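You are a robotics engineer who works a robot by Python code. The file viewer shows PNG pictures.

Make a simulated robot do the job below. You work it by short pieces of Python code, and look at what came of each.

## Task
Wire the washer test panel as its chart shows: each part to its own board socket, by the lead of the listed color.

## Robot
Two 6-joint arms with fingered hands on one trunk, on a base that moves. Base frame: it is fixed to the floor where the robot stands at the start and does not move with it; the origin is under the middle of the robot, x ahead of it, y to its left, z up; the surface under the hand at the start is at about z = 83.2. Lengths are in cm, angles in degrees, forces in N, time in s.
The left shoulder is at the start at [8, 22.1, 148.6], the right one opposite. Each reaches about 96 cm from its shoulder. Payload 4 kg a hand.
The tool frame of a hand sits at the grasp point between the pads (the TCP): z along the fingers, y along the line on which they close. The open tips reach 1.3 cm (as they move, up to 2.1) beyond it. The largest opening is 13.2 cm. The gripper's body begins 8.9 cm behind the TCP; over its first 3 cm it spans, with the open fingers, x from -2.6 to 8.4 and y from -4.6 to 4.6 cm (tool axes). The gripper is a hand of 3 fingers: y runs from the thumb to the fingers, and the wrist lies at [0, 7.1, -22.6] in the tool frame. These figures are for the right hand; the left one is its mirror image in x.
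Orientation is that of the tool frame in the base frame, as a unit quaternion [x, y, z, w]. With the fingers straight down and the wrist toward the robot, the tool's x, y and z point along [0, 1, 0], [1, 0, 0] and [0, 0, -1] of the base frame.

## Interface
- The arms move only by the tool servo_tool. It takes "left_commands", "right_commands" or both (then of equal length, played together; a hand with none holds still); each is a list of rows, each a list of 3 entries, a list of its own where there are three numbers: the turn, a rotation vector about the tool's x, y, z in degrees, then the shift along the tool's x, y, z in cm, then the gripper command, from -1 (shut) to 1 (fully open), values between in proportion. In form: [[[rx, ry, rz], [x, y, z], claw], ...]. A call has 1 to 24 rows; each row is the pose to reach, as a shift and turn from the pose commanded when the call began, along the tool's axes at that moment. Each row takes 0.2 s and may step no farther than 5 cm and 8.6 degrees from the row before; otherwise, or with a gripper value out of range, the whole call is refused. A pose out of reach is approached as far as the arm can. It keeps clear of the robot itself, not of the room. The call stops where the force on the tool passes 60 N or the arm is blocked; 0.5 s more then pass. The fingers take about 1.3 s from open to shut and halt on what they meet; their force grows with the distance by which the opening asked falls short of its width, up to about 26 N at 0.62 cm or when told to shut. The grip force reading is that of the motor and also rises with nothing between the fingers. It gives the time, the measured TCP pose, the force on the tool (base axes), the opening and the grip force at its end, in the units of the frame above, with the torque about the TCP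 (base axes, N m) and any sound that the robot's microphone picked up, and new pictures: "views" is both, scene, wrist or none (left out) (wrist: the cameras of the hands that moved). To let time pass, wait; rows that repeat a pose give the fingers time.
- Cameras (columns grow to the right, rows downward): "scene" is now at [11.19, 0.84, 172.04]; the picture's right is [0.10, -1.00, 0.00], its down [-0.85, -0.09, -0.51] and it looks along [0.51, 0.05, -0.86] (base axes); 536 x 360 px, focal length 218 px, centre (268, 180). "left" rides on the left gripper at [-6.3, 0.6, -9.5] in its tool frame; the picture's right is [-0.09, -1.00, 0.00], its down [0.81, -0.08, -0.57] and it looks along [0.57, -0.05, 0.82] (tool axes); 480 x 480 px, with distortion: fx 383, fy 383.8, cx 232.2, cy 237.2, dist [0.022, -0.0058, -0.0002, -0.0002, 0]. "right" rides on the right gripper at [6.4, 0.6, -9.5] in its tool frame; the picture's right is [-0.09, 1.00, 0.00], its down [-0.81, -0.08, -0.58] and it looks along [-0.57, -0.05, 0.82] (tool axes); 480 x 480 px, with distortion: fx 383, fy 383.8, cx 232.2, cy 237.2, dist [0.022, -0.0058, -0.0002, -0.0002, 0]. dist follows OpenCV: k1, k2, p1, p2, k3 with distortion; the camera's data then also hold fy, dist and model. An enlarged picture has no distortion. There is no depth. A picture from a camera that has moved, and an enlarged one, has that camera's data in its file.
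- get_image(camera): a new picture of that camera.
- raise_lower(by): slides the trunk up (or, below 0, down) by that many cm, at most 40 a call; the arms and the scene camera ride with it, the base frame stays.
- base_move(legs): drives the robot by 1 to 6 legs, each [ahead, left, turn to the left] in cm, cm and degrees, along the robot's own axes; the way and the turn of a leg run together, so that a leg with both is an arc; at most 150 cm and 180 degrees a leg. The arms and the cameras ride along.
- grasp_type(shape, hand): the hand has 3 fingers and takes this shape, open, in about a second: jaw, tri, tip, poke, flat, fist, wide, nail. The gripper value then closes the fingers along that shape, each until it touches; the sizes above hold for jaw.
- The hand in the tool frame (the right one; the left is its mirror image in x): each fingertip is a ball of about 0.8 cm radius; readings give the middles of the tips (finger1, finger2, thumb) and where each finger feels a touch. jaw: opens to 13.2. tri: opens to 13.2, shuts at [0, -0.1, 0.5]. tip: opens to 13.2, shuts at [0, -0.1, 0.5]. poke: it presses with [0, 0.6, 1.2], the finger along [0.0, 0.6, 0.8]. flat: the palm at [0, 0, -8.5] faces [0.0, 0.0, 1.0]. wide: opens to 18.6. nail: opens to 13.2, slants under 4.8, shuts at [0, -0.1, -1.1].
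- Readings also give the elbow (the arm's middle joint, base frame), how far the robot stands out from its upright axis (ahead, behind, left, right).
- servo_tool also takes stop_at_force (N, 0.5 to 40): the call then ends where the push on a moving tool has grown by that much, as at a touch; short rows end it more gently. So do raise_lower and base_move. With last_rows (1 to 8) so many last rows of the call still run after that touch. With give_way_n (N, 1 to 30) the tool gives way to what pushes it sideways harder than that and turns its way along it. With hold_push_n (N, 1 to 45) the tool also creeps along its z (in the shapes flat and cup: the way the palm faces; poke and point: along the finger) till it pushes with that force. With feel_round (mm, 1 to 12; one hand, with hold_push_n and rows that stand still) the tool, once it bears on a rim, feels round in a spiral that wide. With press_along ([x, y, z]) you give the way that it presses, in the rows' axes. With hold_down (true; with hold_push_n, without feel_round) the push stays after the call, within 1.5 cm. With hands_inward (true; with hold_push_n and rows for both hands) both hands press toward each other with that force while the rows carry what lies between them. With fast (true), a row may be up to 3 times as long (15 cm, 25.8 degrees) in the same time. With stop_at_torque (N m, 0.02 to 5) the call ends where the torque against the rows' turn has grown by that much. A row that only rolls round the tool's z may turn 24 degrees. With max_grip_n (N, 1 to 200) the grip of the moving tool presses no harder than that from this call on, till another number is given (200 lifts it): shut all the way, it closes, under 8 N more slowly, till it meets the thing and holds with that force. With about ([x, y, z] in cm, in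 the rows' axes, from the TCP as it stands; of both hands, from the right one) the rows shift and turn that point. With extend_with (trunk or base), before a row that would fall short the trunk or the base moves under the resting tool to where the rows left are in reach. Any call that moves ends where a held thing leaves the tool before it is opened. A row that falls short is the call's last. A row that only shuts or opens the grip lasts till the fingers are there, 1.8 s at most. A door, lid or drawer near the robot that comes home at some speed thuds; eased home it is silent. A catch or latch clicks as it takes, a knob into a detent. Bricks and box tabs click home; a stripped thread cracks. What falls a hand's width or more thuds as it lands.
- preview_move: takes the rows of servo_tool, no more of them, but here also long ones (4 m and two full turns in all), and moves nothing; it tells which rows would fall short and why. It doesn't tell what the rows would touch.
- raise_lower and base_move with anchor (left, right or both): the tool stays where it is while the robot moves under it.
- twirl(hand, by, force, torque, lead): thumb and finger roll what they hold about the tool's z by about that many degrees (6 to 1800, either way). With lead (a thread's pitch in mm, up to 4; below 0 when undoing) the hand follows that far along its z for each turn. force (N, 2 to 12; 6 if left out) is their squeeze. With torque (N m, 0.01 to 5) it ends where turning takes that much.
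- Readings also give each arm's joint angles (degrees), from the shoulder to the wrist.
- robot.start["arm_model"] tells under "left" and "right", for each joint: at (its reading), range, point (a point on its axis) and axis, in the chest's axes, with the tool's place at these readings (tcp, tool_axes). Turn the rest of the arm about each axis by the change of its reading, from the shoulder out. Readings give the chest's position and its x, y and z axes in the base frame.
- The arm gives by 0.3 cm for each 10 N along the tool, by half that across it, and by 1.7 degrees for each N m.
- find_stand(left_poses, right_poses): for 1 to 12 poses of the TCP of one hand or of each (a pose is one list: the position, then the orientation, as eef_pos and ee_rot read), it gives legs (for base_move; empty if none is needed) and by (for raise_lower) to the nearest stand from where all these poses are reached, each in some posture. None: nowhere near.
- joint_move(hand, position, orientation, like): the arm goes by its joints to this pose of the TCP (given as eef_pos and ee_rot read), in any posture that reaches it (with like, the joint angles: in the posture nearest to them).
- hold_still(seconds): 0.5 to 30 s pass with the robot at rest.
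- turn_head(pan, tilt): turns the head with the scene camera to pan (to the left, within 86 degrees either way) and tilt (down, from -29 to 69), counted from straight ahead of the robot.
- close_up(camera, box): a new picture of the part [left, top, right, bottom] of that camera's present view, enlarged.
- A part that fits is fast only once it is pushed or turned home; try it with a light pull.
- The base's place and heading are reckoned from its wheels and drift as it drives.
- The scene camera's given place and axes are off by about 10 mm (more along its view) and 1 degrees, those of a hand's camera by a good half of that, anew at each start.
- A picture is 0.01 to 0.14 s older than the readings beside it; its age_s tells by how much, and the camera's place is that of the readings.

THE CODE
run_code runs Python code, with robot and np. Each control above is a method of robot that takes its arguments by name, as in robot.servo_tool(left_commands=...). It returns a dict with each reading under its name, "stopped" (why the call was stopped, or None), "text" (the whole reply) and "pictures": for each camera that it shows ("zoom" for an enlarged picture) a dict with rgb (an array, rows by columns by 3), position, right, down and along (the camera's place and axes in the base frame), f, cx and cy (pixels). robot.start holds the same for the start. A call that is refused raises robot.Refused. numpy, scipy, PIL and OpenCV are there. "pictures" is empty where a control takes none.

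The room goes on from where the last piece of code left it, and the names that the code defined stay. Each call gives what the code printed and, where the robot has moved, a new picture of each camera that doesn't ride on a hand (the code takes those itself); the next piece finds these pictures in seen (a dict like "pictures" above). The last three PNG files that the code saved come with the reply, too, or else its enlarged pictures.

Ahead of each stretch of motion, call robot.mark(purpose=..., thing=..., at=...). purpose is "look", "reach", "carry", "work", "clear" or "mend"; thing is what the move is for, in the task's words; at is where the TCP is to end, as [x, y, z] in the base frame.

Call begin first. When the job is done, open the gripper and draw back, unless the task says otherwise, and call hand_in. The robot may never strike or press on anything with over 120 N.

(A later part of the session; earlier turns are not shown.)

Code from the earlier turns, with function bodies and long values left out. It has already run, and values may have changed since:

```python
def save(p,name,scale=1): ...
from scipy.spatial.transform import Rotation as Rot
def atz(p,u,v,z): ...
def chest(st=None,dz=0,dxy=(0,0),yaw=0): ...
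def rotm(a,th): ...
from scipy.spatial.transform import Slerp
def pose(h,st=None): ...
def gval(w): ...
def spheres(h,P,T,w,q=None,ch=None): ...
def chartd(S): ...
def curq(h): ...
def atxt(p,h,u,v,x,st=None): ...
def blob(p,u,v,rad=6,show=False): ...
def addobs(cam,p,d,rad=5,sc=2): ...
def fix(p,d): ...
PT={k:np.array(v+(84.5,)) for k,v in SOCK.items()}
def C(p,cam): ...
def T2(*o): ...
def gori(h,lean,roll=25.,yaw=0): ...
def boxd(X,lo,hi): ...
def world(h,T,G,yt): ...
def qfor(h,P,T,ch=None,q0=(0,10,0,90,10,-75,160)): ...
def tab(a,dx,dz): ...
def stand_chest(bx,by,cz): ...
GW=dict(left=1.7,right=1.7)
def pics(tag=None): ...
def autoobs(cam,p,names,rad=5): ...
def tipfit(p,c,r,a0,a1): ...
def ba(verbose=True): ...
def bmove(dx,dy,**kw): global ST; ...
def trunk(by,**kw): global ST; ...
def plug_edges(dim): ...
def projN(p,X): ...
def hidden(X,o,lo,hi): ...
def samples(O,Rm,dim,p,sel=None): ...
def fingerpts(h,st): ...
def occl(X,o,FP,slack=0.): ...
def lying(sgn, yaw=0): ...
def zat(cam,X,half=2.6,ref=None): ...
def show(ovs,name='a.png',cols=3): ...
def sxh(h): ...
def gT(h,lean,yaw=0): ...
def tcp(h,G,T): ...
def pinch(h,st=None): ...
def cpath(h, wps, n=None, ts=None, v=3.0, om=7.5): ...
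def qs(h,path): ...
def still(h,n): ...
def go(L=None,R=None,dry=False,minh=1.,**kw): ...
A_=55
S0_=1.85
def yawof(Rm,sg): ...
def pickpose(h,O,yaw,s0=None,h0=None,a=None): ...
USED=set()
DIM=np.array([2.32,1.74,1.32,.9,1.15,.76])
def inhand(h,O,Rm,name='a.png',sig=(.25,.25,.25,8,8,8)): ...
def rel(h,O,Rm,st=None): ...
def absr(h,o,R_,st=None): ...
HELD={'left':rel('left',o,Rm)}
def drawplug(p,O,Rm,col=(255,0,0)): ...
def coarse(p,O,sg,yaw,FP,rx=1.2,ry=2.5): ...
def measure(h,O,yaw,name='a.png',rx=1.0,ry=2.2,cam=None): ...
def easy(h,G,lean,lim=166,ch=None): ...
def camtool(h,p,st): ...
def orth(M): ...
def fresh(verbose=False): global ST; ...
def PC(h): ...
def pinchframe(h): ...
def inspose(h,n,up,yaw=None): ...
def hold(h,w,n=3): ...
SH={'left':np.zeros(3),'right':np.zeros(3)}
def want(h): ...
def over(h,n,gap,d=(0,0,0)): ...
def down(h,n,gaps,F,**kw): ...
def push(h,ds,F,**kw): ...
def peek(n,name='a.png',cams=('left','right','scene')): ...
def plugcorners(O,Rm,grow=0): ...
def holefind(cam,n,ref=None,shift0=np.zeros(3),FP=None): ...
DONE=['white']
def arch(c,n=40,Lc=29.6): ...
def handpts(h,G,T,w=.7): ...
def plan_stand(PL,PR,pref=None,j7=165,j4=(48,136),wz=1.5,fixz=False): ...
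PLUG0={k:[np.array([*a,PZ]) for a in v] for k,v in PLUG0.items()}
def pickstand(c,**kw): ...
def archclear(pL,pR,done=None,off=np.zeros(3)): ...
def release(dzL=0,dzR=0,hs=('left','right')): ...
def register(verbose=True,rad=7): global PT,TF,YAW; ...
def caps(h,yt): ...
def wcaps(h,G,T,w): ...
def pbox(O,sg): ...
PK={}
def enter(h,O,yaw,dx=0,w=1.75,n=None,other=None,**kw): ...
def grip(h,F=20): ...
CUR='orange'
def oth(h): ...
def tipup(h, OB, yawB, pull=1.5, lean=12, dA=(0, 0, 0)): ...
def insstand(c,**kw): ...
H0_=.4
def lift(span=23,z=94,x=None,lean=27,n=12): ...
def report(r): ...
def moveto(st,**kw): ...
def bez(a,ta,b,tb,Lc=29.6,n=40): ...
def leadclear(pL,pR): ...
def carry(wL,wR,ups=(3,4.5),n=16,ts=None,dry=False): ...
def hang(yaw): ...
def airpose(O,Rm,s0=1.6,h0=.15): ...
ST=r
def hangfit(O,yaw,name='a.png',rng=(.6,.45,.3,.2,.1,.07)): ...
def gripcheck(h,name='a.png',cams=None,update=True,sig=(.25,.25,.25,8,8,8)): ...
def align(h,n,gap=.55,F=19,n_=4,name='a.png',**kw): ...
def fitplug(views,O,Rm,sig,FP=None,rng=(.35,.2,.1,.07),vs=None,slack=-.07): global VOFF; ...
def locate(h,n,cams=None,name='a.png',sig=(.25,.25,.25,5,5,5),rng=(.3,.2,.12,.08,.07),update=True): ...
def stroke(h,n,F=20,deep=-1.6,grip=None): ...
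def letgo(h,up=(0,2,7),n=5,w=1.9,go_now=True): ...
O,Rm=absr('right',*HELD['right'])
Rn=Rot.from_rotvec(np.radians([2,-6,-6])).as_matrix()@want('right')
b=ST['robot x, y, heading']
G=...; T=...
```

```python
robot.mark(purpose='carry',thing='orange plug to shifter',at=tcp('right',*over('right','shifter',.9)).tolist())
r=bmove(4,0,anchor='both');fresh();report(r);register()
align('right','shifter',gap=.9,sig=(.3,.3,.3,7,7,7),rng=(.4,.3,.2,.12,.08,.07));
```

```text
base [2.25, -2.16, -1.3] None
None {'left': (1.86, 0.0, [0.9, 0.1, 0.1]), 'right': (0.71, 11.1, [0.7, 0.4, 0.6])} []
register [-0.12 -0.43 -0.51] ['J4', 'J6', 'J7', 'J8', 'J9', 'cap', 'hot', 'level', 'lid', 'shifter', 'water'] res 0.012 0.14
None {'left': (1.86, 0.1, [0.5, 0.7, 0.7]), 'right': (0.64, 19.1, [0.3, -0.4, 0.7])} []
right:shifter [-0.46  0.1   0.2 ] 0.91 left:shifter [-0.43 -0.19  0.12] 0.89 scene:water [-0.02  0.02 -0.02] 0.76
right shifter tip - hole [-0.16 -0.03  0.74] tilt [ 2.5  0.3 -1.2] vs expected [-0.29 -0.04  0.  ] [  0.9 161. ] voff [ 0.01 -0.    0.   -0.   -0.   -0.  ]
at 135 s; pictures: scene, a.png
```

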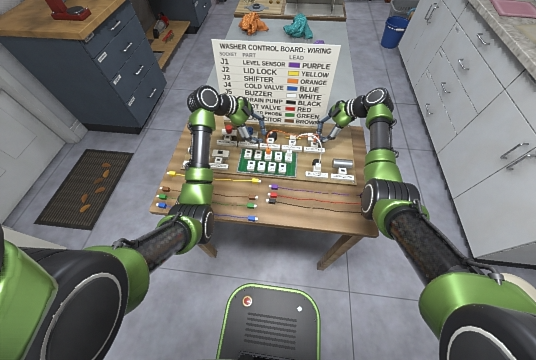

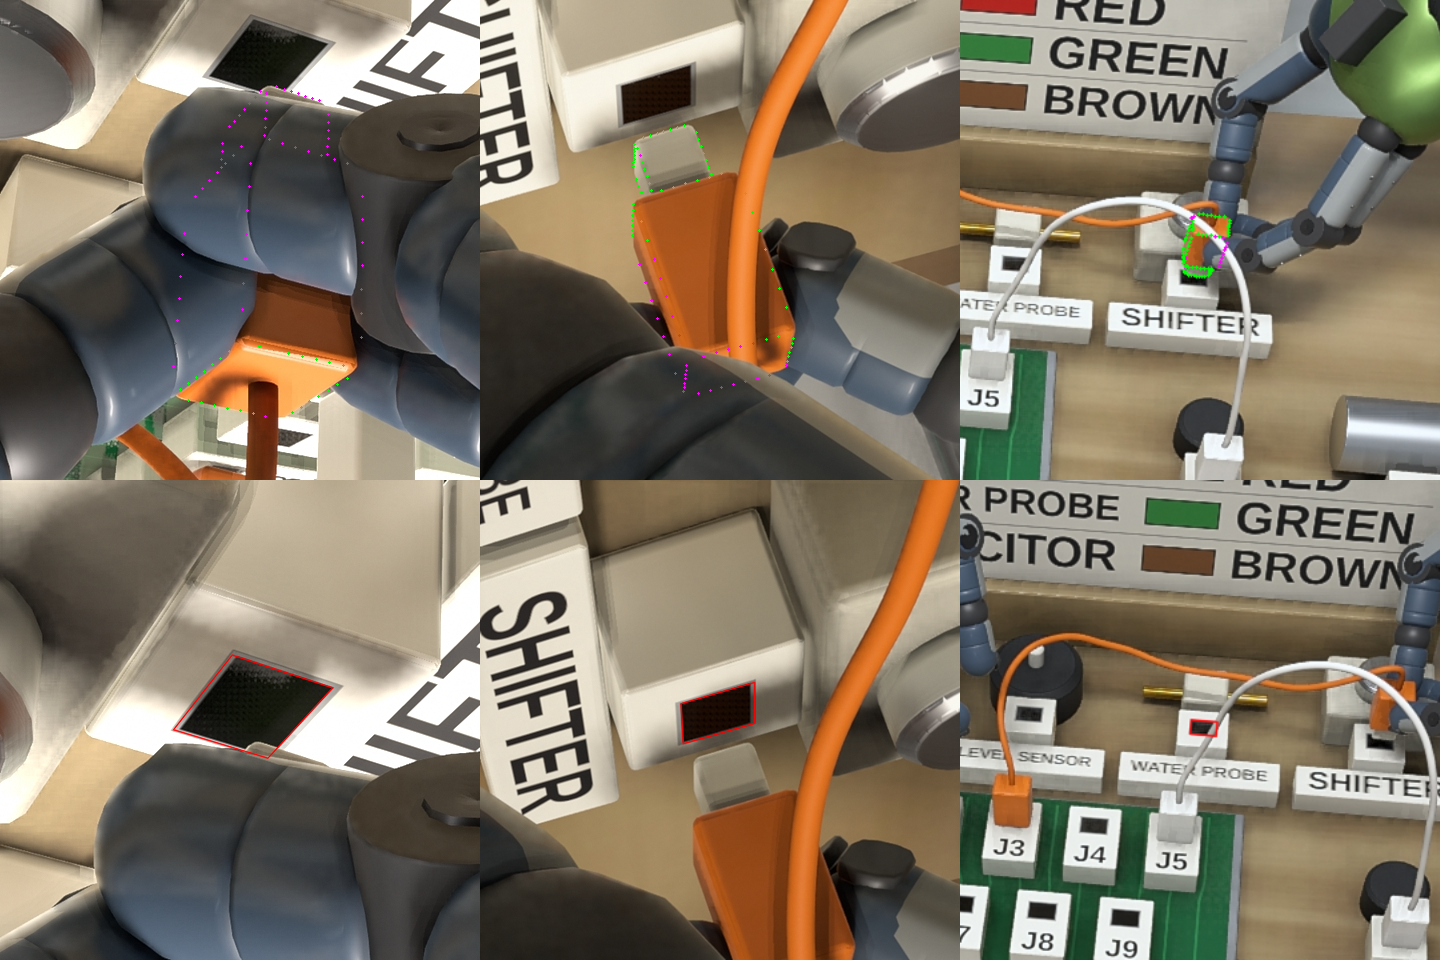

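```python
ok=stroke('right','shifter');peek('shifter')
```

```text
n=9 hands 19.8 chart 1.2 span 23.6-24.2 | right step [0.4 2.8] J4 45..49 J6>-74 J7<150 
None {'left': (1.86, 0.0, [0.2, -0.3, -0.1]), 'right': (0.73, 18.7, [-2.5, -1.5, 15.6])} []
shoulder over socket (by the hand) [0.14 0.04 0.26] ['right_touch: [[1.24, -0.17, 0.68], [-0.93, 1.15, 0.47], [-0.12, -0.06, 0.21]]']
at 138 s; pictures: scene, a.png
```

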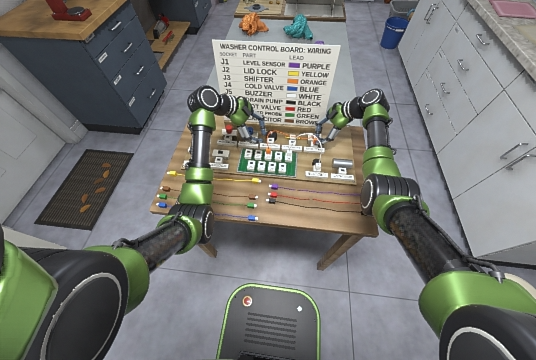

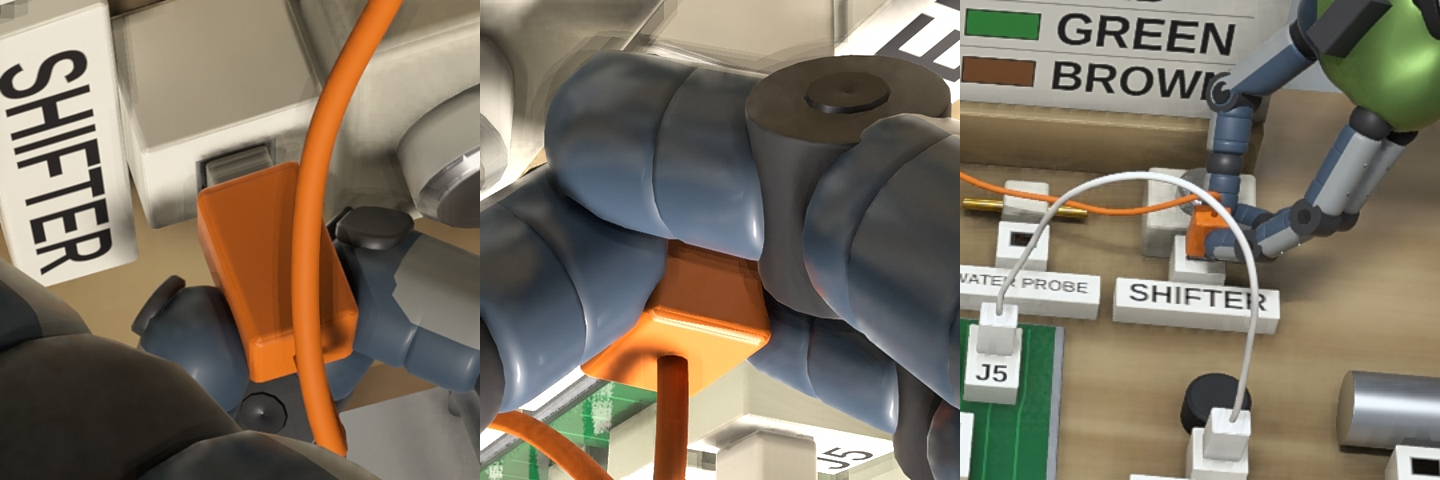

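```python
def regrip(h,up=.4,turn=7,F=20):
    sg=1 if h=='left' else -1;P,T=pose(h);Fv=np.array(ST[h+'_contact_force']);c=np.array([Fv[0]*.03,Fv[1]*.03,Fv[2]*.058]);g=P+T@PC(h)
    T2_=rotm([1,0,0],np.radians(sg*turn))@T;P2=tcp(h,g+[0,0,up],T2_)+c
    robot.mark(purpose='mend',thing=f'{CUR} plug',at=(P2-c).tolist())
    O,Rm=absr(h,*HELD[h])
    r=go(**{h[0].upper():[(P+c*.9,T,gval(1.2)),(P+c+[0,0,.1],T,gval(1.35)),(P2,T2_,gval(1.35)),(P2,T2_,gval(.2)),(P2,T2_,gval(.2)),(P2,T2_,gval(.2))]},max_grip_n=F,quiet=True);fresh();report(r)
    HELD[h]=rel(h,O,Rm);print([l for l in r['text'].split('\n') if l.startswith(h+'_touch')],'pinch over socket',pinch(h)+SH[h]-PT[CURS])
CURS='shifter';regrip('right')
robot.mark(purpose='work',thing='orange plug into shifter',at=(pose('right')[0]-[0,0,.3]).tolist())
r=push('right',[.25,.5,.75,1.0,1.15],20);peek('shifter')
```

```text
None {'left': (1.86, 0.1, [-0.3, 0.1, 1.2]), 'right': (0.54, 13.8, [0.5, -0.7, 0.7])} []
['right_touch: [[0.69, 0.06, 1.22], [-0.94, 1.02, 0.39], [-0.33, -0.31, 0.37]]'] pinch over socket [ 0.13 -0.24  2.63]
t 141.3 stopped: None
  right [74.83, -14.53, 87.53] F [-1.1, -0.8, 9.3] w 0.56 gf 20.3 q [0.9, 45.3, 0.0, 52.3, 41.9, -74.8, 152.4]
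  > right_touch: [-, [-0.81, 1.14, 0.4], [-0.06, -0.32, 0.28]]
  > right joints allow a turn about the tool's z of: [10.0, -40.0]
  > heard: snap
moved [ 0.11  0.09 -0.59] [0.04, 0.09, 0.03] [[1.22, -0.15, 0.1], [-1.18, 1.51, 0.5], [0.0, -0.73, 0.23]]
at 141 s; pictures: scene, a.png
```

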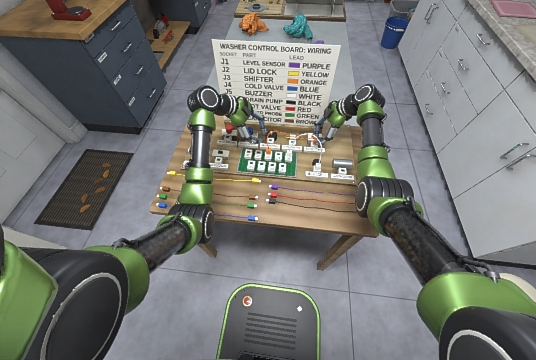

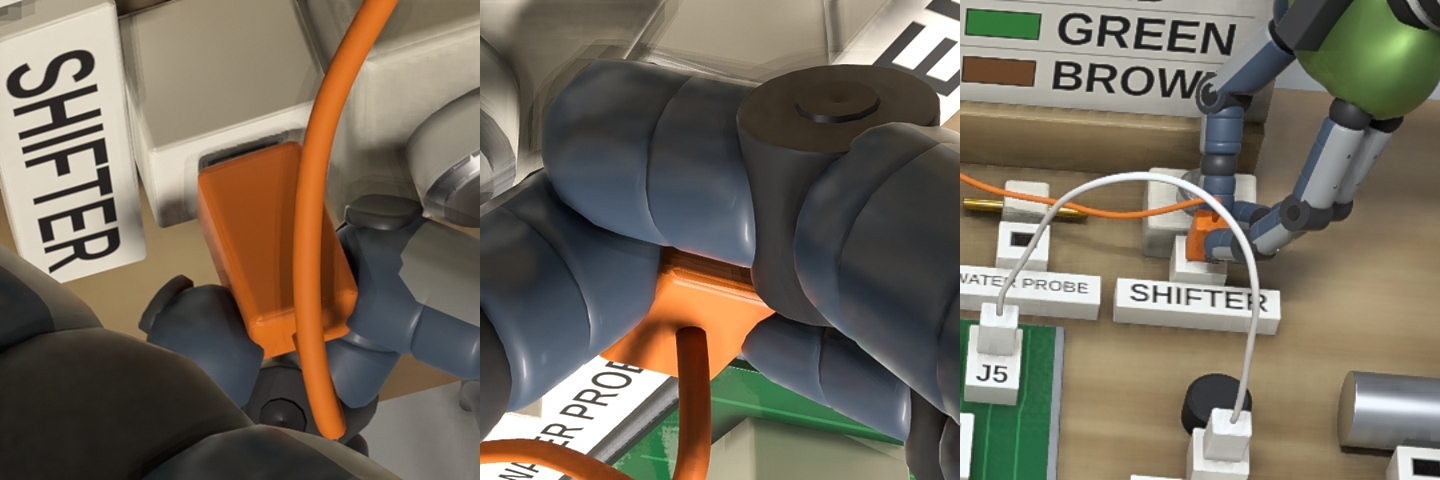

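```python
USED.add('shifter');DONE.append('orange')
letgo('right',up=(-.5,4,7),n=5)
def back(c,first,viaL=(),viaR=(),n=14,leanA=-35,ts=None,dry=False,fixz=True,dxA=0,stand=None):
    st=pickstand(c,fixz=fixz) if stand is None else stand;b=ST['robot x, y, heading'];off=np.array([st[0]-b[0],st[1]-b[1],st[2]-chest()[1][2]]);P={}
    for h,O,via,sg in(('left',PLUG0[c][0],viaL,1),('right',PLUG0[c][1],viaR,-1)):
        G,T,Rm=pickpose(h,TF(O),0);e=G+([dxA,-sg*2.5,8] if h==first else [-1,sg*0,10])-off;l=sg*leanA if h==first else sg*5
        P[h]=cpath(h,[(np.array(g,float),easy(h,np.array(g,float),sg*lv)[0],1.9) for g,lv in via]+[(e,easy(h,e,l)[0],1.9)],n=n,ts=None if ts is None else ts[h])
    archclear(P['left'],P['right'])
    for s in(.25,.5,.75,1): archclear(P['left'][-1:],P['right'][-1:],off=off*s)
    r=go(P['left'],P['right'],dry=dry,quiet=True)
    if not dry: fresh();report(r)
    return st
CUR='yellow';st=pickstand(CUR,fixz=True)
robot.mark(purpose='reach',thing='yellow lead',at=[55.5,39.5,84])
back(CUR,'left',viaR=[((63,-23,97),28)],leanA=-20,n=14,dry=True,stand=st);print(pinch('left'),pinch('right'))
save(zat('scene',np.array([69,-4,90.]),half=12),'c.png',2)
```

```text
n=10 hands 19.5 chart 1.9 span 23.4-26.5 | right step [1.4 4.7] J4 51..69 J6>-79 J7<159 
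None {'left': (1.86, 0.0, [0.4, -0.2, -0.6]), 'right': (2.01, 0.0, [1.4, 0.7, 0.0])} []
stand [  2.25  24.65 130.79] J7 [163. 164.] J4 [91. 88.]
arches [('left', (np.float64(2.7), 'orange', 1)), ('right', (np.float64(4.3), 'white', 13))]
arches [('left', (9, None, None)), ('right', (np.float64(3.7), 'white', 0))]
arches [('left', (9, None, None)), ('right', (np.float64(4.6), 'white', 0))]
arches [('left', (9, None, None)), ('right', (np.float64(5.8), 'white', 0))]
arches [('left', (9, None, None)), ('right', (9, None, None))]
n=14 hands 17.1 chart 7.1 span 28.1-33.2 | left step [0.9 3.8] J4 93..114 J6>-100 J7<169 | right step [2.1 4.8] J4 74..119 J6>-100 J7<166 
[67.53  6.56 94.34] [ 73.81 -18.15  94.54]
at 144 s; pictures: scene, c.png
```

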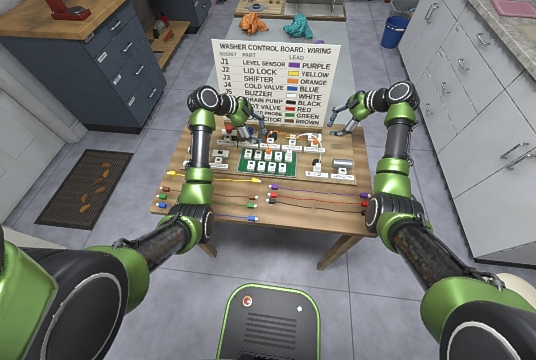

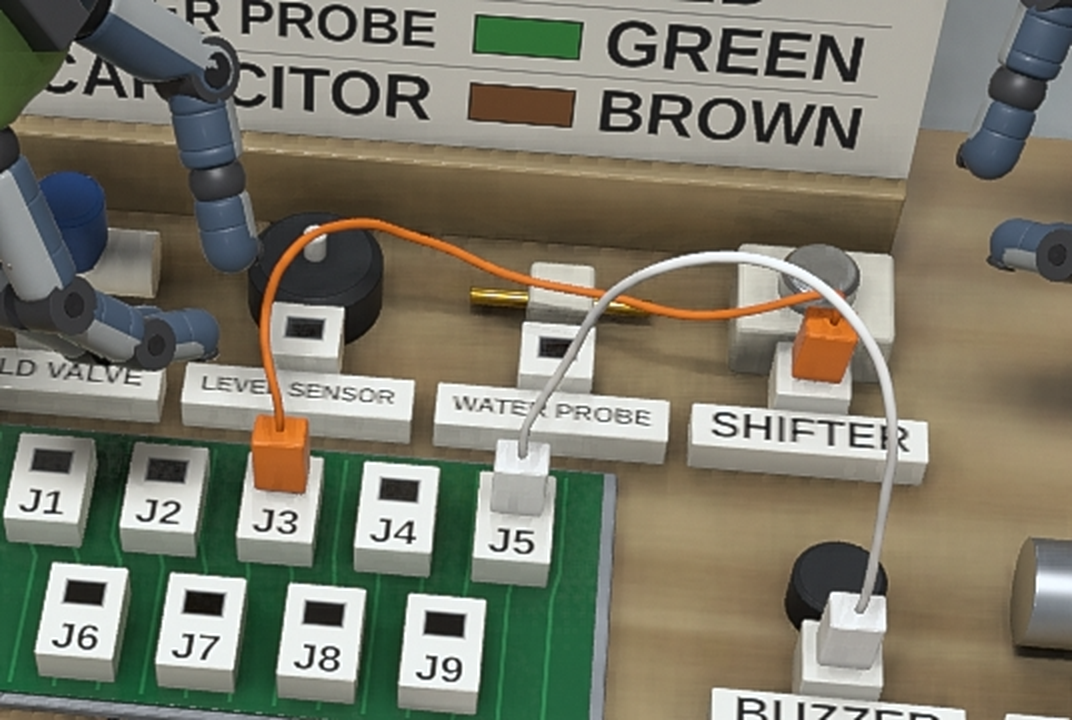

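```python
import inspect
print(GW,SH,A_,S0_,H0_,DIM,CUR,st)
back(CUR,'left',viaR=[((63,-23,97),28)],leanA=-20,n=14,stand=st)
moveto(st); register(rad=10)
a,b=pics(); show([np.asarray(a['rgb']).astype('uint8'),np.asarray(b['rgb']).astype('uint8')],'b.png')
print(pinch('left'),pinch('right'))
oA,yA,q=measure('left',TF(PLUG0[CUR][0]),0,rx=.8,ry=1)
```

```text
{'left': 1.8999999999999997, 'right': 1.8999999999999997} {'left': array([-0.43, -0.19,  0.12]), 'right': array([-0.46,  0.1 ,  0.2 ])} 55 1.85 0.4 [2.32 1.74 1.32 0.9  1.15 0.76] yellow [  2.25  24.65 130.79]
arches [('left', (np.float64(2.7), 'orange', 1)), ('right', (np.float64(4.3), 'white', 13))]
arches [('left', (9, None, None)), ('right', (np.float64(3.7), 'white', 0))]
arches [('left', (9, None, None)), ('right', (np.float64(4.6), 'white', 0))]
arches [('left', (9, None, None)), ('right', (np.float64(5.8), 'white', 0))]
arches [('left', (9, None, None)), ('right', (9, None, None))]
n=14 hands 17.1 chart 7.1 span 28.1-33.2 | left step [0.9 3.8] J4 93..114 J6>-100 J7<169 | right step [2.1 4.8] J4 74..119 J6>-100 J7<166 
None {'left': (1.89, 0.0, [-1.1, -0.9, 0.2]), 'right': (2.01, 0.0, [-0.8, -0.6, 0.3])} []
base [2.02, 23.47, -0.1] None
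register [-0.04 -0.88 -0.59] ['J1', 'J6', 'J7', 'J9', 'cold', 'drain', 'hot', 'lid'] res 0.014 0.08
[54.8  37.52 91.43] [53.89  9.05 93.16]
left plug [55.68 41.03 82.9 ] yaw -0.3 [ 0.98 84.  ]
at 150 s; pictures: scene, b.png, a.png
```

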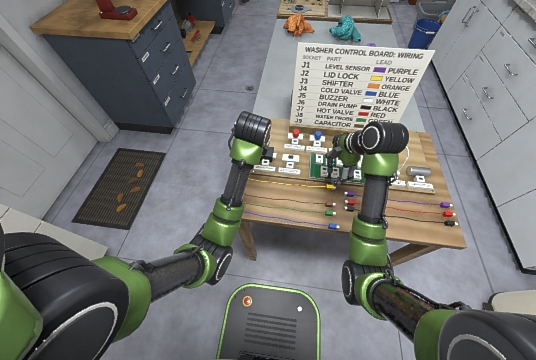

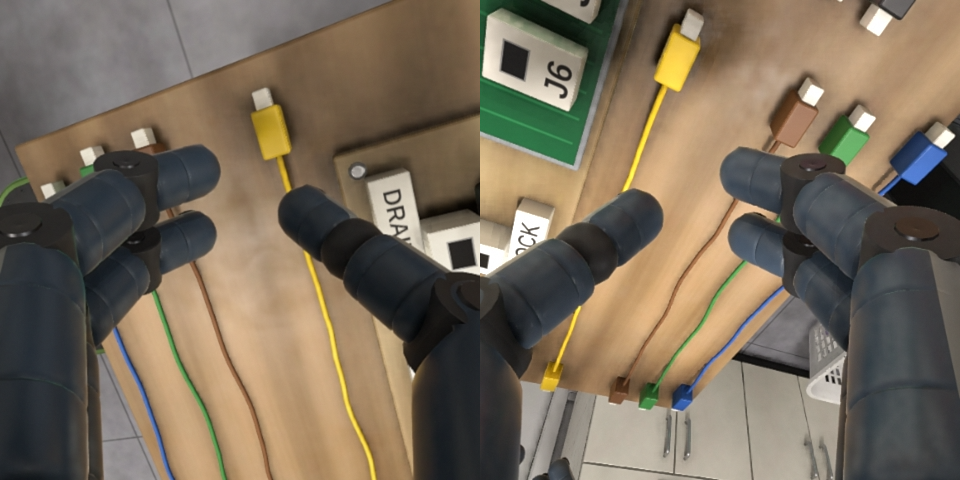

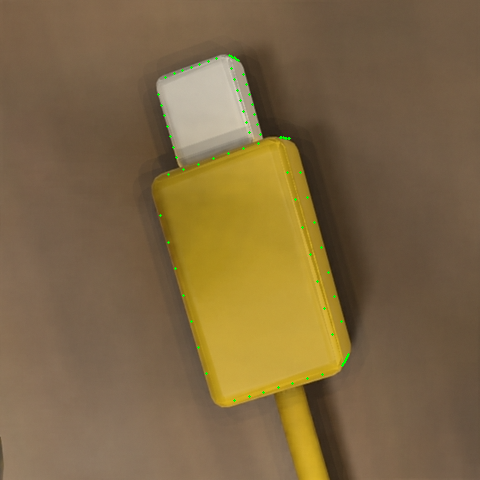

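```python
q=C(a,'left')
for uv,z in(((335,155),83.2),((367,176),84),((408,169),84),((420,222),85.64),((460,253),85.64),((358,171),83.3)): print(uv,atz(q,*uv,z))
print(PT['drain'],PT['lid'],PT['J6'])
q=C(b,'right')
for uv,z in(((97,168),83.6),((10,12),85.64),((72,108),85.64),((108,45),85.64),((36,59),85.64),((45,200),84),((73,208),84)): print(uv,atz(q,*uv,z))
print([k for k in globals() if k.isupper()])
```

```text
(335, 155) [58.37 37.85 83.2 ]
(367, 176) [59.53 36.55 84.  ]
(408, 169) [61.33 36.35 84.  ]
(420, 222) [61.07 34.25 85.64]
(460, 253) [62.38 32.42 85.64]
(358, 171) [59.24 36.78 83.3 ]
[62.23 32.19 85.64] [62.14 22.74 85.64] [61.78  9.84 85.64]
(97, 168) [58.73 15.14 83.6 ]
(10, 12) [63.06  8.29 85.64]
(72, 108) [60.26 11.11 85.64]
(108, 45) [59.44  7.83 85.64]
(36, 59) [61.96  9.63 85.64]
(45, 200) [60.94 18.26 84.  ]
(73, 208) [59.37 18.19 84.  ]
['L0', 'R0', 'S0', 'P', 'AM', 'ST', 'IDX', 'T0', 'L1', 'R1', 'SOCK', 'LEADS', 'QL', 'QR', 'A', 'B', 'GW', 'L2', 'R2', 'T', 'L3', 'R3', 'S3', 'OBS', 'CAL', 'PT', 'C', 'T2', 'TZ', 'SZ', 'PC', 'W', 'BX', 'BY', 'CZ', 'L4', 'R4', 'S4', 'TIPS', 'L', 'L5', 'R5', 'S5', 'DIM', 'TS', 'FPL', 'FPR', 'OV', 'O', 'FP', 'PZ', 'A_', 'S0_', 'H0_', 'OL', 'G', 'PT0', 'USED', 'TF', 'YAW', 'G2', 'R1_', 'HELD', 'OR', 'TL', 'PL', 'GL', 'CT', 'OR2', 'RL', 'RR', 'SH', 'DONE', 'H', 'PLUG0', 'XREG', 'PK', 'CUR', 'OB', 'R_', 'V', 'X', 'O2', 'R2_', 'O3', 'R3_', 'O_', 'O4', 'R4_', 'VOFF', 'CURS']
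at 150 s; pictures: none, as the robot has not moved
```

```python
obsL={'panel':((58.35,-40,82),(85,37.85,83.2)),'label':((59.4,27,83),(61.4,36.55,84.0)),'drain':((60.3,30.1,83),(63.6,34.3,85.64)),'table':((39,-40,70),(100,44.5,82)),'pump':((63.8,29,83),(69,36,87))}
def clr(h,G,T,w,obs):
    Wc=wcaps(h,G,T,w);out={}
    for k,(lo,hi) in obs.items():
        out[k]=min((round(float((boxd(v[:,:3],np.array(lo),np.array(hi))-v[:,3]).min()),2),n) for n,v in Wc.items())
    return out
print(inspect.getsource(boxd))
for a_ in (25,35,45,50,55):
  for dy in (0,-10,10):
    G,T,Rm=pickpose('left',oA,yA+dy,a=a_); q_,e=qfor('left',tcp('left',G,T),T)
    print(a_,dy,clr('left',G,T,1.75,obsL),'J7',round(q_[6]))
```

```text
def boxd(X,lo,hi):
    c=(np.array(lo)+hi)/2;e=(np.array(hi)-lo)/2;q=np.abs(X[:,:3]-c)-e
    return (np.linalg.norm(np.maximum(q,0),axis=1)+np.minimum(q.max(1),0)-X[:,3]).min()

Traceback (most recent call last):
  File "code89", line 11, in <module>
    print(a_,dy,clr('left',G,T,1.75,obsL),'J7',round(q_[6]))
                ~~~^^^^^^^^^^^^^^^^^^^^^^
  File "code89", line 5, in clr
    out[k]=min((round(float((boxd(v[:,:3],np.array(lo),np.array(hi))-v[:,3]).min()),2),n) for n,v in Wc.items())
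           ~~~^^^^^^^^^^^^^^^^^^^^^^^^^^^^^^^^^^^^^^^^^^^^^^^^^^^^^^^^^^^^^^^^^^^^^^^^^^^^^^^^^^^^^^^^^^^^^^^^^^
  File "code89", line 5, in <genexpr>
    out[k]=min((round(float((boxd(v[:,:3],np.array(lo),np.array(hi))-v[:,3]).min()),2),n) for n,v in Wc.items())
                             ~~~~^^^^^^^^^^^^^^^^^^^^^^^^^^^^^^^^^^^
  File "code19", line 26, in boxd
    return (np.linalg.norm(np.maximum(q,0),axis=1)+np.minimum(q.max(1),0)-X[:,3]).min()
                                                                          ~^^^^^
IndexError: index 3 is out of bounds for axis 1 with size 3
at 150 s; pictures: none, as the robot has not moved
```

```python
def clr(h,G,T,w,obs):
    Wc=wcaps(h,G,T,w)
    return {k:min((round(float(boxd(v,lo,hi)),2),n) for n,v in Wc.items()) for k,(lo,hi) in obs.items()}
for a_ in (25,35,45,50,55):
  for dy in (0,-10,10):
    G,T,Rm=pickpose('left',oA,yA+dy,a=a_); q_,e=qfor('left',tcp('left',G,T),T)
    print(a_,dy,clr('left',G,T,1.75,obsL),'J7',round(q_[6]))
```

```text
25 0 {'panel': (-0.1, 'thumb'), 'label': (0.38, 'thumb'), 'drain': (0.93, 'thumb'), 'table': (0.22, 'thumb'), 'pump': (2.69, 'thumb')} J7 161
25 -10 {'panel': (0.06, 'thumb'), 'label': (0.56, 'thumb'), 'drain': (0.83, 'thumb'), 'table': (0.22, 'thumb'), 'pump': (3.62, 'thumb')} J7 151
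25 10 {'panel': (0.21, 'thumb'), 'label': (0.77, 'thumb'), 'drain': (1.64, 'thumb'), 'table': (0.22, 'thumb'), 'pump': (2.02, 'thumb')} J7 170
35 0 {'panel': (-0.28, 'thumb'), 'label': (-0.04, 'thumb'), 'drain': (0.2, 'thumb'), 'table': (0.18, 'thumb'), 'pump': (2.69, 'thumb')} J7 161
35 -10 {'panel': (-0.04, 'thumb'), 'label': (0.38, 'thumb'), 'drain': (0.4, 'thumb'), 'table': (0.18, 'thumb'), 'pump': (3.71, 'thumb')} J7 152
35 10 {'panel': (0.02, 'thumb'), 'label': (0.3, 'thumb'), 'drain': (0.86, 'thumb'), 'table': (0.18, 'thumb'), 'pump': (1.82, 'thumb')} J7 170
45 0 {'panel': (-0.47, 'thumb'), 'label': (-0.46, 'thumb'), 'drain': (-0.5, 'thumb'), 'table': (0.15, 'thumb'), 'pump': (2.69, 'thumb')} J7 162
45 -10 {'panel': (-0.17, 'thumb'), 'label': (0.16, 'thumb'), 'drain': (0.3, 'thumb'), 'table': (0.15, 'thumb'), 'pump': (3.79, 'thumb')} J7 153
45 10 {'panel': (-0.23, 'thumb'), 'label': (-0.24, 'thumb'), 'drain': (-0.03, 'thumb'), 'table': (0.15, 'thumb'), 'pump': (1.73, 'thumb')} J7 170
50 0 {'panel': (-0.58, 'thumb'), 'label': (-0.63, 'thumb'), 'drain': (-0.67, 'thumb'), 'table': (0.14, 'thumb'), 'pump': (2.69, 'thumb')} J7 162
50 -10 {'panel': (-0.26, 'thumb'), 'label': (-0.01, 'thumb'), 'drain': (0.32, 'thumb'), 'table': (0.14, 'thumb'), 'pump': (3.82, 'thumb')} J7 154
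50 10 {'panel': (-0.37, 'thumb'), 'label': (-0.5, 'thumb'), 'drain': (-0.49, 'thumb'), 'table': (0.14, 'thumb'), 'pump': (1.7, 'thumb')} J7 170
55 0 {'panel': (-0.69, 'thumb'), 'label': (-0.85, 'thumb'), 'drain': (-0.73, 'thumb'), 'table': (0.13, 'thumb'), 'pump': (2.7, 'thumb')} J7 163
55 -10 {'panel': (-0.36, 'thumb'), 'label': (-0.23, 'thumb'), 'drain': (0.35, 'thumb'), 'table': (0.13, 'thumb'), 'pump': (3.85, 'thumb')} J7 155
55 10 {'panel': (-0.51, 'thumb'), 'label': (-0.8, 'thumb'), 'drain': (-1.02, 'thumb'), 'table': (0.13, 'thumb'), 'pump': (1.68, 'thumb')} J7 170
at 150 s; pictures: none, as the robot has not moved
```

```python
h='left';kw=dict(a=20,h0=.5,s0=1.6)
G,T,Rm=pickpose(h,oA,yA-3,**kw);print(clr(h,G,T,1.75,obsL))
robot.mark(purpose='reach',thing='yellow lead, left plug',at=tcp(h,G,T).tolist())
p=cpath(h,[(G+Rm@[.2,2.0,0],T,1.75),(G,T,1.75)],n=8,ts=[.6,1])
print([min(clr(h,P_+T_@PC(h),T_,1.75,obsL).values()) for P_,T_,g in p])
r=go(L=p,quiet=True);fresh();report(r);print([l for l in r['text'].split('\n') if '_touch' in l])
oA,yA,q=measure(h,oA,yA,ry=0);print(pinch(h)-pickpose(h,oA,yA,**kw)[0])
```

```text
{'panel': (0.17, 'thumb'), 'label': (0.76, 'thumb'), 'drain': (1.44, 'thumb'), 'table': (0.34, 'thumb'), 'pump': (2.94, 'thumb')}
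[(5.37, 'thumb'), (4.21, 'thumb'), (3.12, 'thumb'), (2.15, 'thumb'), (1.43, 'thumb'), (0.91, 'thumb'), (0.49, 'thumb'), (0.17, 'thumb')]
n=8 hands 17.3 chart 21.1 span 30.0-32.7 | left step [1.7 1.5] J4 107..112 J6>-97 J7<161 
None {'left': (2.04, 0.0, [1.1, 1.1, 3.7]), 'right': (2.01, 0.0, [-0.9, 0.4, -0.1])} []
['left_touch: [[-0.65, 1.45, 0.78], -, -]']
left plug [55.79 40.99 82.9 ] yaw -0.2 [ 0.96 70.  ]
[-0.07 -0.14  0.05]
at 152 s; pictures: scene, a.png
```

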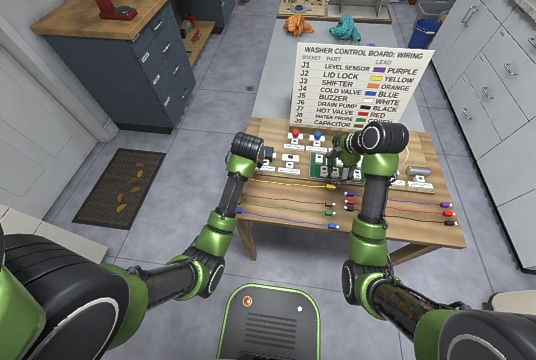

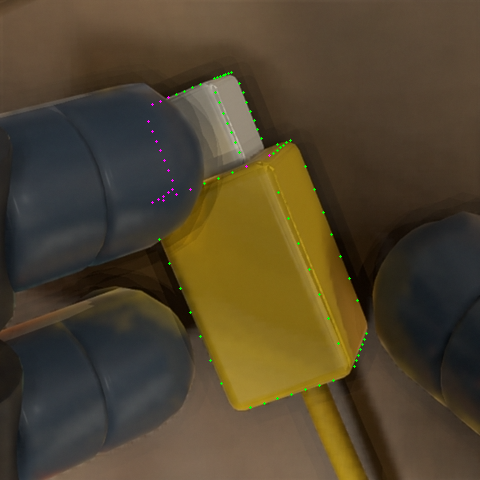

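```python
ob=dict(obsL);ob={k:((v[0][0]+.05,)+v[0][1:],v[1]) for k,v in ob.items()}
plugb={'plug':((oA[0]-.66,oA[1]-2.32,82),(oA[0]+.66,oA[1],83.78))}
for a_ in (20,28,32,36,40):
  for dy in (0,-5,-10):
    G,T,Rm=pickpose('left',oA,yA+dy,a=a_,h0=.5,s0=1.6);G=pickpose('left',oA,yA,a=a_,h0=.5,s0=1.6)[0]
    print(a_,dy,min(clr('left',G,T,1.4,ob).values()),min(clr('left',G,T,1.75,ob).values()),'spare',round(boxd(wcaps('left',G,T,1.35)['spare'],*plugb['plug']),2))
print(ST['left_fingertips'])
```

```text
20 0 (0.29, 'thumb') (0.18, 'thumb') spare -0.19
20 -5 (0.19, 'thumb') (0.05, 'thumb') spare -0.17
20 -10 (0.12, 'thumb') (-0.02, 'thumb') spare -0.16
28 0 (0.15, 'thumb') (0.04, 'thumb') spare -0.07
28 -5 (0.06, 'thumb') (-0.06, 'thumb') spare -0.06
28 -10 (0.02, 'thumb') (-0.12, 'thumb') spare -0.05
32 0 (0.07, 'thumb') (-0.03, 'thumb') spare 0.01
32 -5 (-0.01, 'thumb') (-0.14, 'thumb') spare 0.02
32 -10 (-0.03, 'thumb') (-0.17, 'thumb') spare 0.03
36 0 (-0.02, 'thumb') (-0.1, 'thumb') spare 0.11
36 -5 (-0.07, 'thumb') (-0.21, 'thumb') spare 0.12
36 -10 (-0.09, 'thumb') (-0.23, 'thumb') spare 0.12
40 0 (-0.1, 'thumb') (-0.19, 'thumb') spare 0.21
40 -5 (-0.15, 'thumb') (-0.28, 'thumb') spare 0.22
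40 -10 (-0.15, 'thumb') (-0.29, 'thumb') spare 0.22
[[-1.2, 1.69, 0.5], [1.17, 1.61, 0.54], [0.05, -1.83, 0.42]]
at 152 s; pictures: none, as the robot has not moved
```

```python
h='left';kw=dict(a=33,h0=.55,s0=1.65)
G,T,Rm=pickpose(h,oA,yA,**kw);P=tcp(h,G,T)
robot.mark(purpose='reach',thing='yellow lead, left plug',at=P.tolist())
p=cpath(h,[(G,T,1.6)],n=2)+[(P,T,gval(w)) for w in(.9,.2,.2)]
r=go(L=p,quiet=True,max_grip_n=8);fresh();report(r);print([l for l in r['text'].split('\n') if '_touch' in l],r['left_fingertips'])
HELD[h]=rel(h,oA,Rm);ov=gripcheck(h,cams=('left',))
```

```text
None {'left': (1.21, 7.7, [0.8, 1.9, 3.2]), 'right': (2.01, 0.1, [0.3, 0.1, -0.6])} []
['left_touch: [[-0.74, 0.6, 0.9], [0.96, 0.8, 0.35], [0.83, -3.79, -2.35]]'] [[-1.25, 0.96, 0.3], [1.17, 1.4, 0.5], [-0.01, -1.16, 0.16]]
left [ 0.97 37.  ] turn [9.6 0.3 2.9] tips [[-0.26, 1.81, -0.34], [1.28, 0.84, 1.33], [1.44, 0.44, -1.47]] a 35.7
at 153 s; pictures: scene, a.png
```

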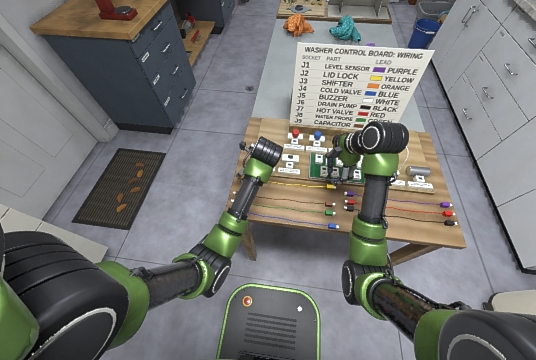

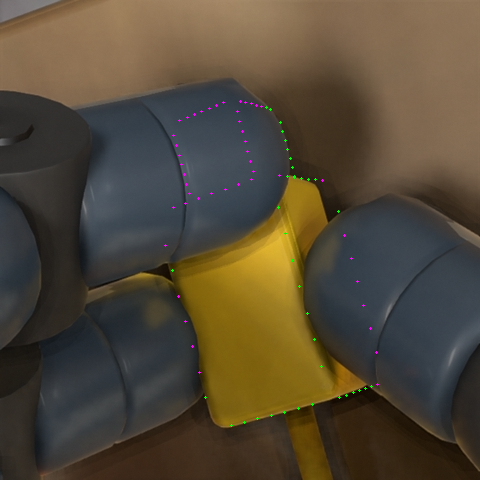

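```python
h='left';g0=pinch(h);T=pose(h)[1];d=np.array([-2.8,0,0])
robot.mark(purpose='carry',thing='yellow lead, left plug, away from the panel edge',at=(pose(h)[0]+d).tolist())
p=cpath(h,[(g0+d*.25+[0,0,.12],T,.2),(g0+d+[0,0,.03],T,.2)],n=4,ts=[.3,1])
oN=oA+d
G1,T1,Rm=pickpose(h,oN,yA,a=33,h0=.6,s0=1.7)
p+=[(tcp(h,g0+d,T),T,gval(1.4)),(tcp(h,G1,T1),T1,gval(1.75))]
G2,T2_,Rm=pickpose(h,oN,yA)
sl=Slerp([0,1],Rot.from_matrix([T1,T2_]))
for s in(.25,.55,.85,1): Ts=sl(s).as_matrix();p.append((tcp(h,G1+(G2-G1)*s,Ts),Ts,gval(1.75)))
print([min(clr(h,P_+T_@PC(h),T_,1.75,obsL).values()) for P_,T_,g in p])
r=go(L=p,quiet=True);fresh();report(r);print([l for l in r['text'].split('\n') if '_touch' in l]);HELD.pop(h,None)
oA,yA,q=measure(h,oN,yA,rx=.5,ry=.5);PK[h]=(oA,yA,q,{});print(pinch(h)-pickpose(h,oA,yA)[0])
oB,yB,qB=measure('right',TF(PLUG0[CUR][1]),0,rx=.8,ry=1,name='b.png')
```

```text
[(0.31, 'thumb'), (0.59, 'thumb'), (0.57, 'thumb'), (0.5, 'thumb'), (0.47, 'thumb'), (0.39, 'thumb'), (0.32, 'thumb'), (0.24, 'thumb'), (0.16, 'thumb'), (0.13, 'thumb')]
n=10 hands 6.4 chart 21.2 span 31.9-32.4 | left step [0.8 6.6] J4 93..106 J6>-90 J7<163 
None {'left': (1.57, 0.1, [-0.7, -0.6, 1.9]), 'right': (2.01, 0.1, [0.2, 0.5, -0.7])} []
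['left_touch: [-, -, [0.47, -1.37, 1.3]]']
left plug [52.75 40.54 82.9 ] yaw 1.4 [ 0.92 60.  ]
[ 0.02  0.21 -0.15]
right plug [55.77  6.43 82.9 ] yaw -0.5 [ 0.77 97.  ]
at 156 s; pictures: scene, a.png, b.png
```

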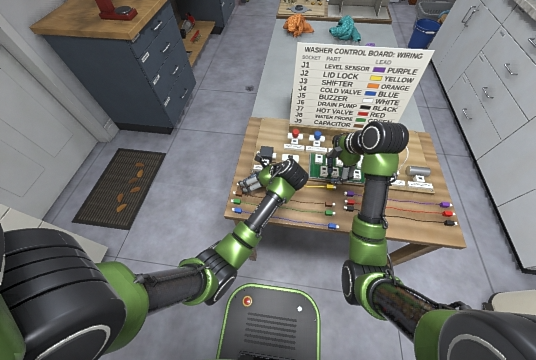

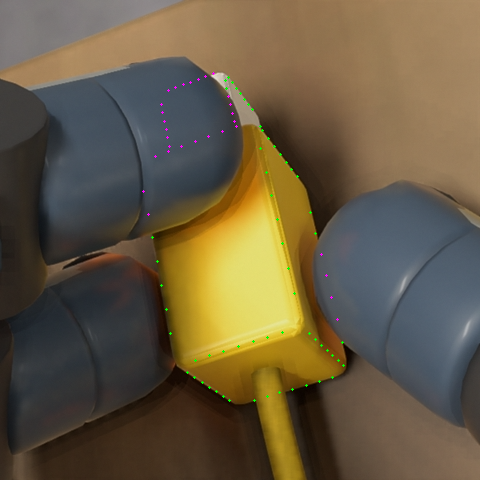

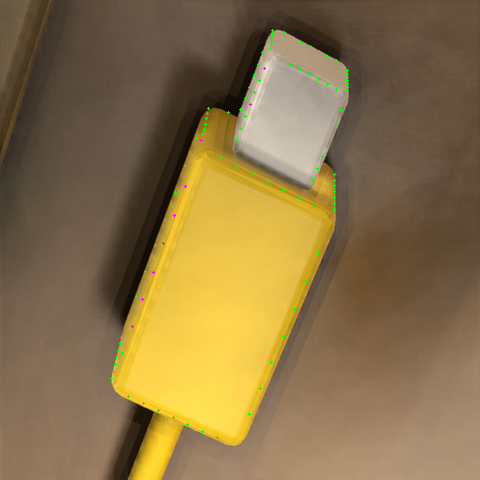

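```python
grip('left',11)
gripcheck('left',name='b.png',cams=('left',))
oB,yB,qB=tipup('left',np.array([54.9,10.2,82.9]),15,pull=1.5,dA=(-7,2,1.5))
a,b=pics(); show([np.asarray(a['rgb']).astype('uint8'),np.asarray(b['rgb']).astype('uint8')],'c.png')
```

```text
grip left w 0.86 gf 11.1 [[-1.24, 0.73, 0.28], [1.26, 1.28, 0.51], [0.0, -1.08, 0.22]] ['left_touch: [[-0.69, 0.53, 1.25], [0.86, 0.76, 0.5], [0.37, -0.57, 0.29]]']
left [ 0.92 38.  ] turn [-0.2  1.9  3.5] tips [[0.71, 1.79, -0.27], [1.6, 0.05, 1.41], [1.74, 0.13, -1.28]] a 58.5
n=11 hands 5.9 chart 23.5 span 27.3-31.0 | left step [1.4 7.8] J4 96..129 J6>-96 J7<163 | right step [1.1 7.1] J4 106..119 J6>-99 J7<164 
tipup None w 0.68 gf 8.0 ['left_touch: [[-0.68, 0.39, 1.17], [0.85, 0.7, 0.52], [0.28, -0.49, 0.43]]']
right plug [54.87 11.51 82.9 ] yaw 19.8 [ 0.92 92.  ]
at 162 s; pictures: scene, b.png, a.png, c.png
```

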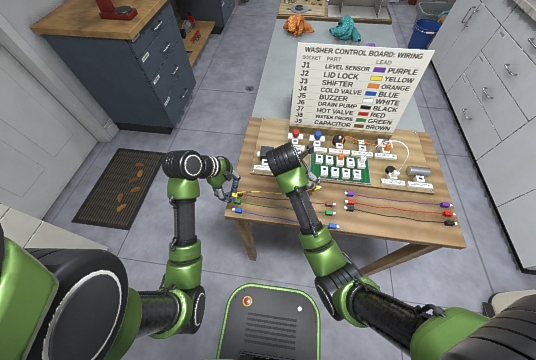

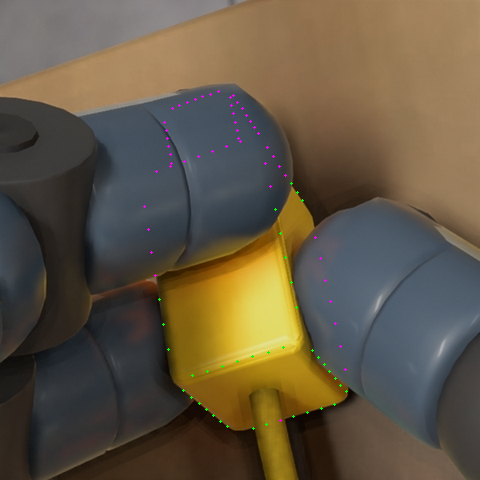

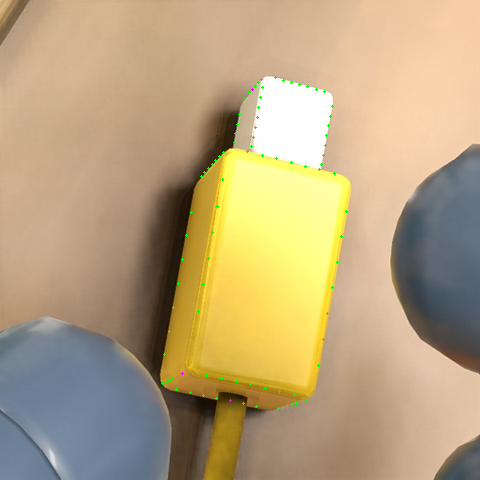

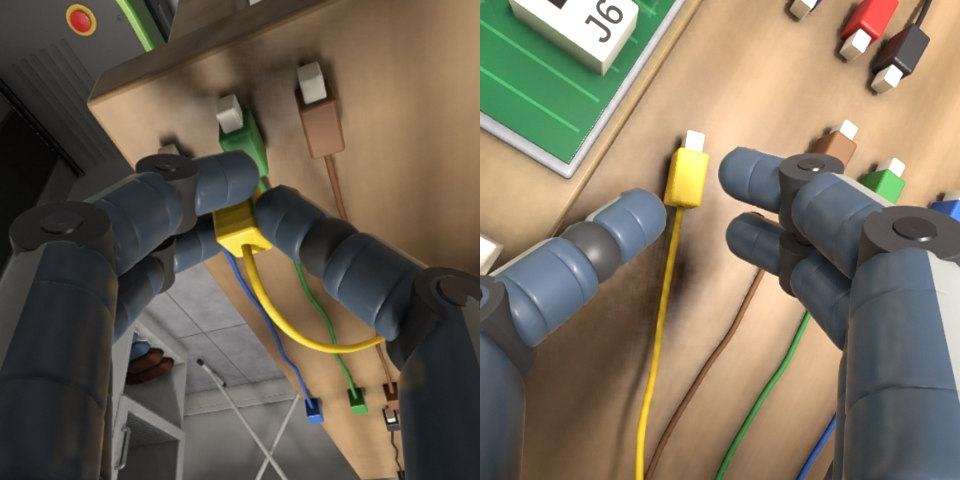

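```python
obsR={'panel':((58.2,-40,82),(85,37.85,83.2)),'board':((58.7,-8,83),(72,15.2,83.6)),'label':((59.2,18,83),(61.4,28,84.0)),'J6':((59.4,7.7,83),(63.3,11.4,85.64)),'lid':((60.2,20.7,83),(63.6,24.8,85.64)),'table':((39,-40,70),(100,44.5,82))}
G,T,Rm=pickpose('right',oB,yB);print(clr('right',G,T,1.75,obsR))
gripcheck('left',name='b.png',cams=('left',),update=True)
enter('right',oB,yB)
```

```text
{'panel': (0.8, 'thumb'), 'board': (1.45, 'thumb'), 'label': (1.33, 'thumb'), 'J6': (3.4, 'thumb'), 'lid': (2.71, 'thumb'), 'table': (0.13, 'thumb')}
left [ 0.92 38.  ] turn [ 0.8 -1.6  1.6] tips [[0.82, 1.64, -0.29], [1.6, 0.06, 1.39], [1.73, 0.07, -1.28]] a 59.9
entered right None F [-0.2, -0.5, 1.0] ['right_touch: [-, -, [-0.48, -1.93, 1.47]]']
right plug [55.04 11.55 82.9 ] yaw 19.2 [ 0.89 74.  ]
pinch - wanted [0.11 0.04 0.03]
at 163 s; pictures: scene, b.png, a.png
```

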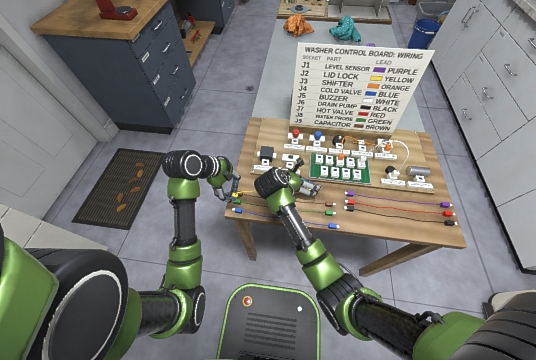

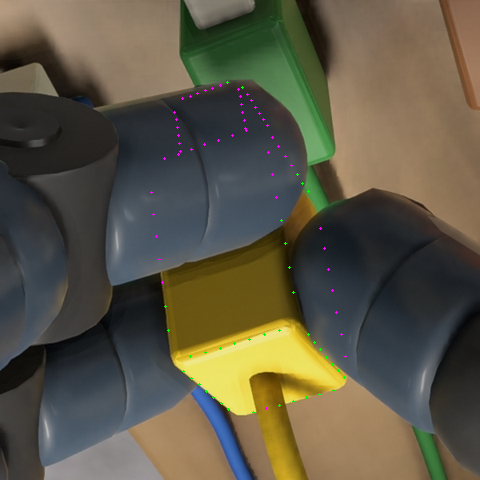

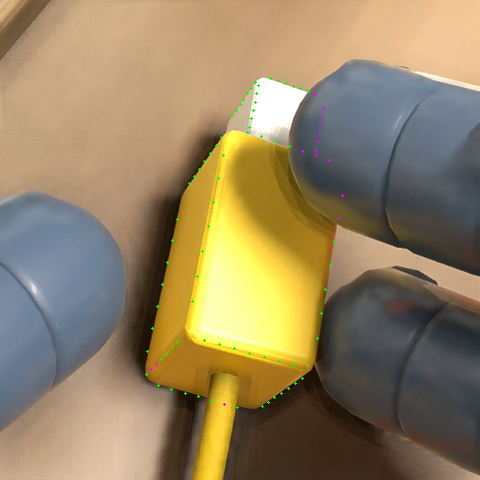

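```python
grip('right',11)
gripcheck('right',name='b.png',cams=('right',))
st=insstand(CUR,fixz=True);print(ST['robot x, y, heading'],pinch('left'),pinch('right'))
z=robot.close_up(camera='scene',box=[300,110,440,204])['pictures']['zoom'];save(z,'c.png',2)
```

```text
grip right w 1.08 gf 10.8 [[1.28, 0.75, 0.17], [-1.19, 1.34, 0.49], [-0.05, -1.0, 0.15]] ['right_touch: [[0.63, 0.48, 1.11], [-0.86, 0.85, 0.44], [-0.25, -0.34, 0.26]]']
right [ 0.85 34.  ] turn [-2.   1.6  1.9] tips [[0.82, 1.99, 0.35], [1.77, 0.33, -1.36], [1.84, 0.27, 1.27]] a 56.3
stand [  0.79  13.94 130.69] J7 [161. 165. 161. 165.] J4 [90. 93. 79. 82.]
[2.01, 23.47, -0.1] [45.68 40.47 87.99] [54.44 13.15 83.16]
at 166 s; pictures: scene, b.png, c.png
```

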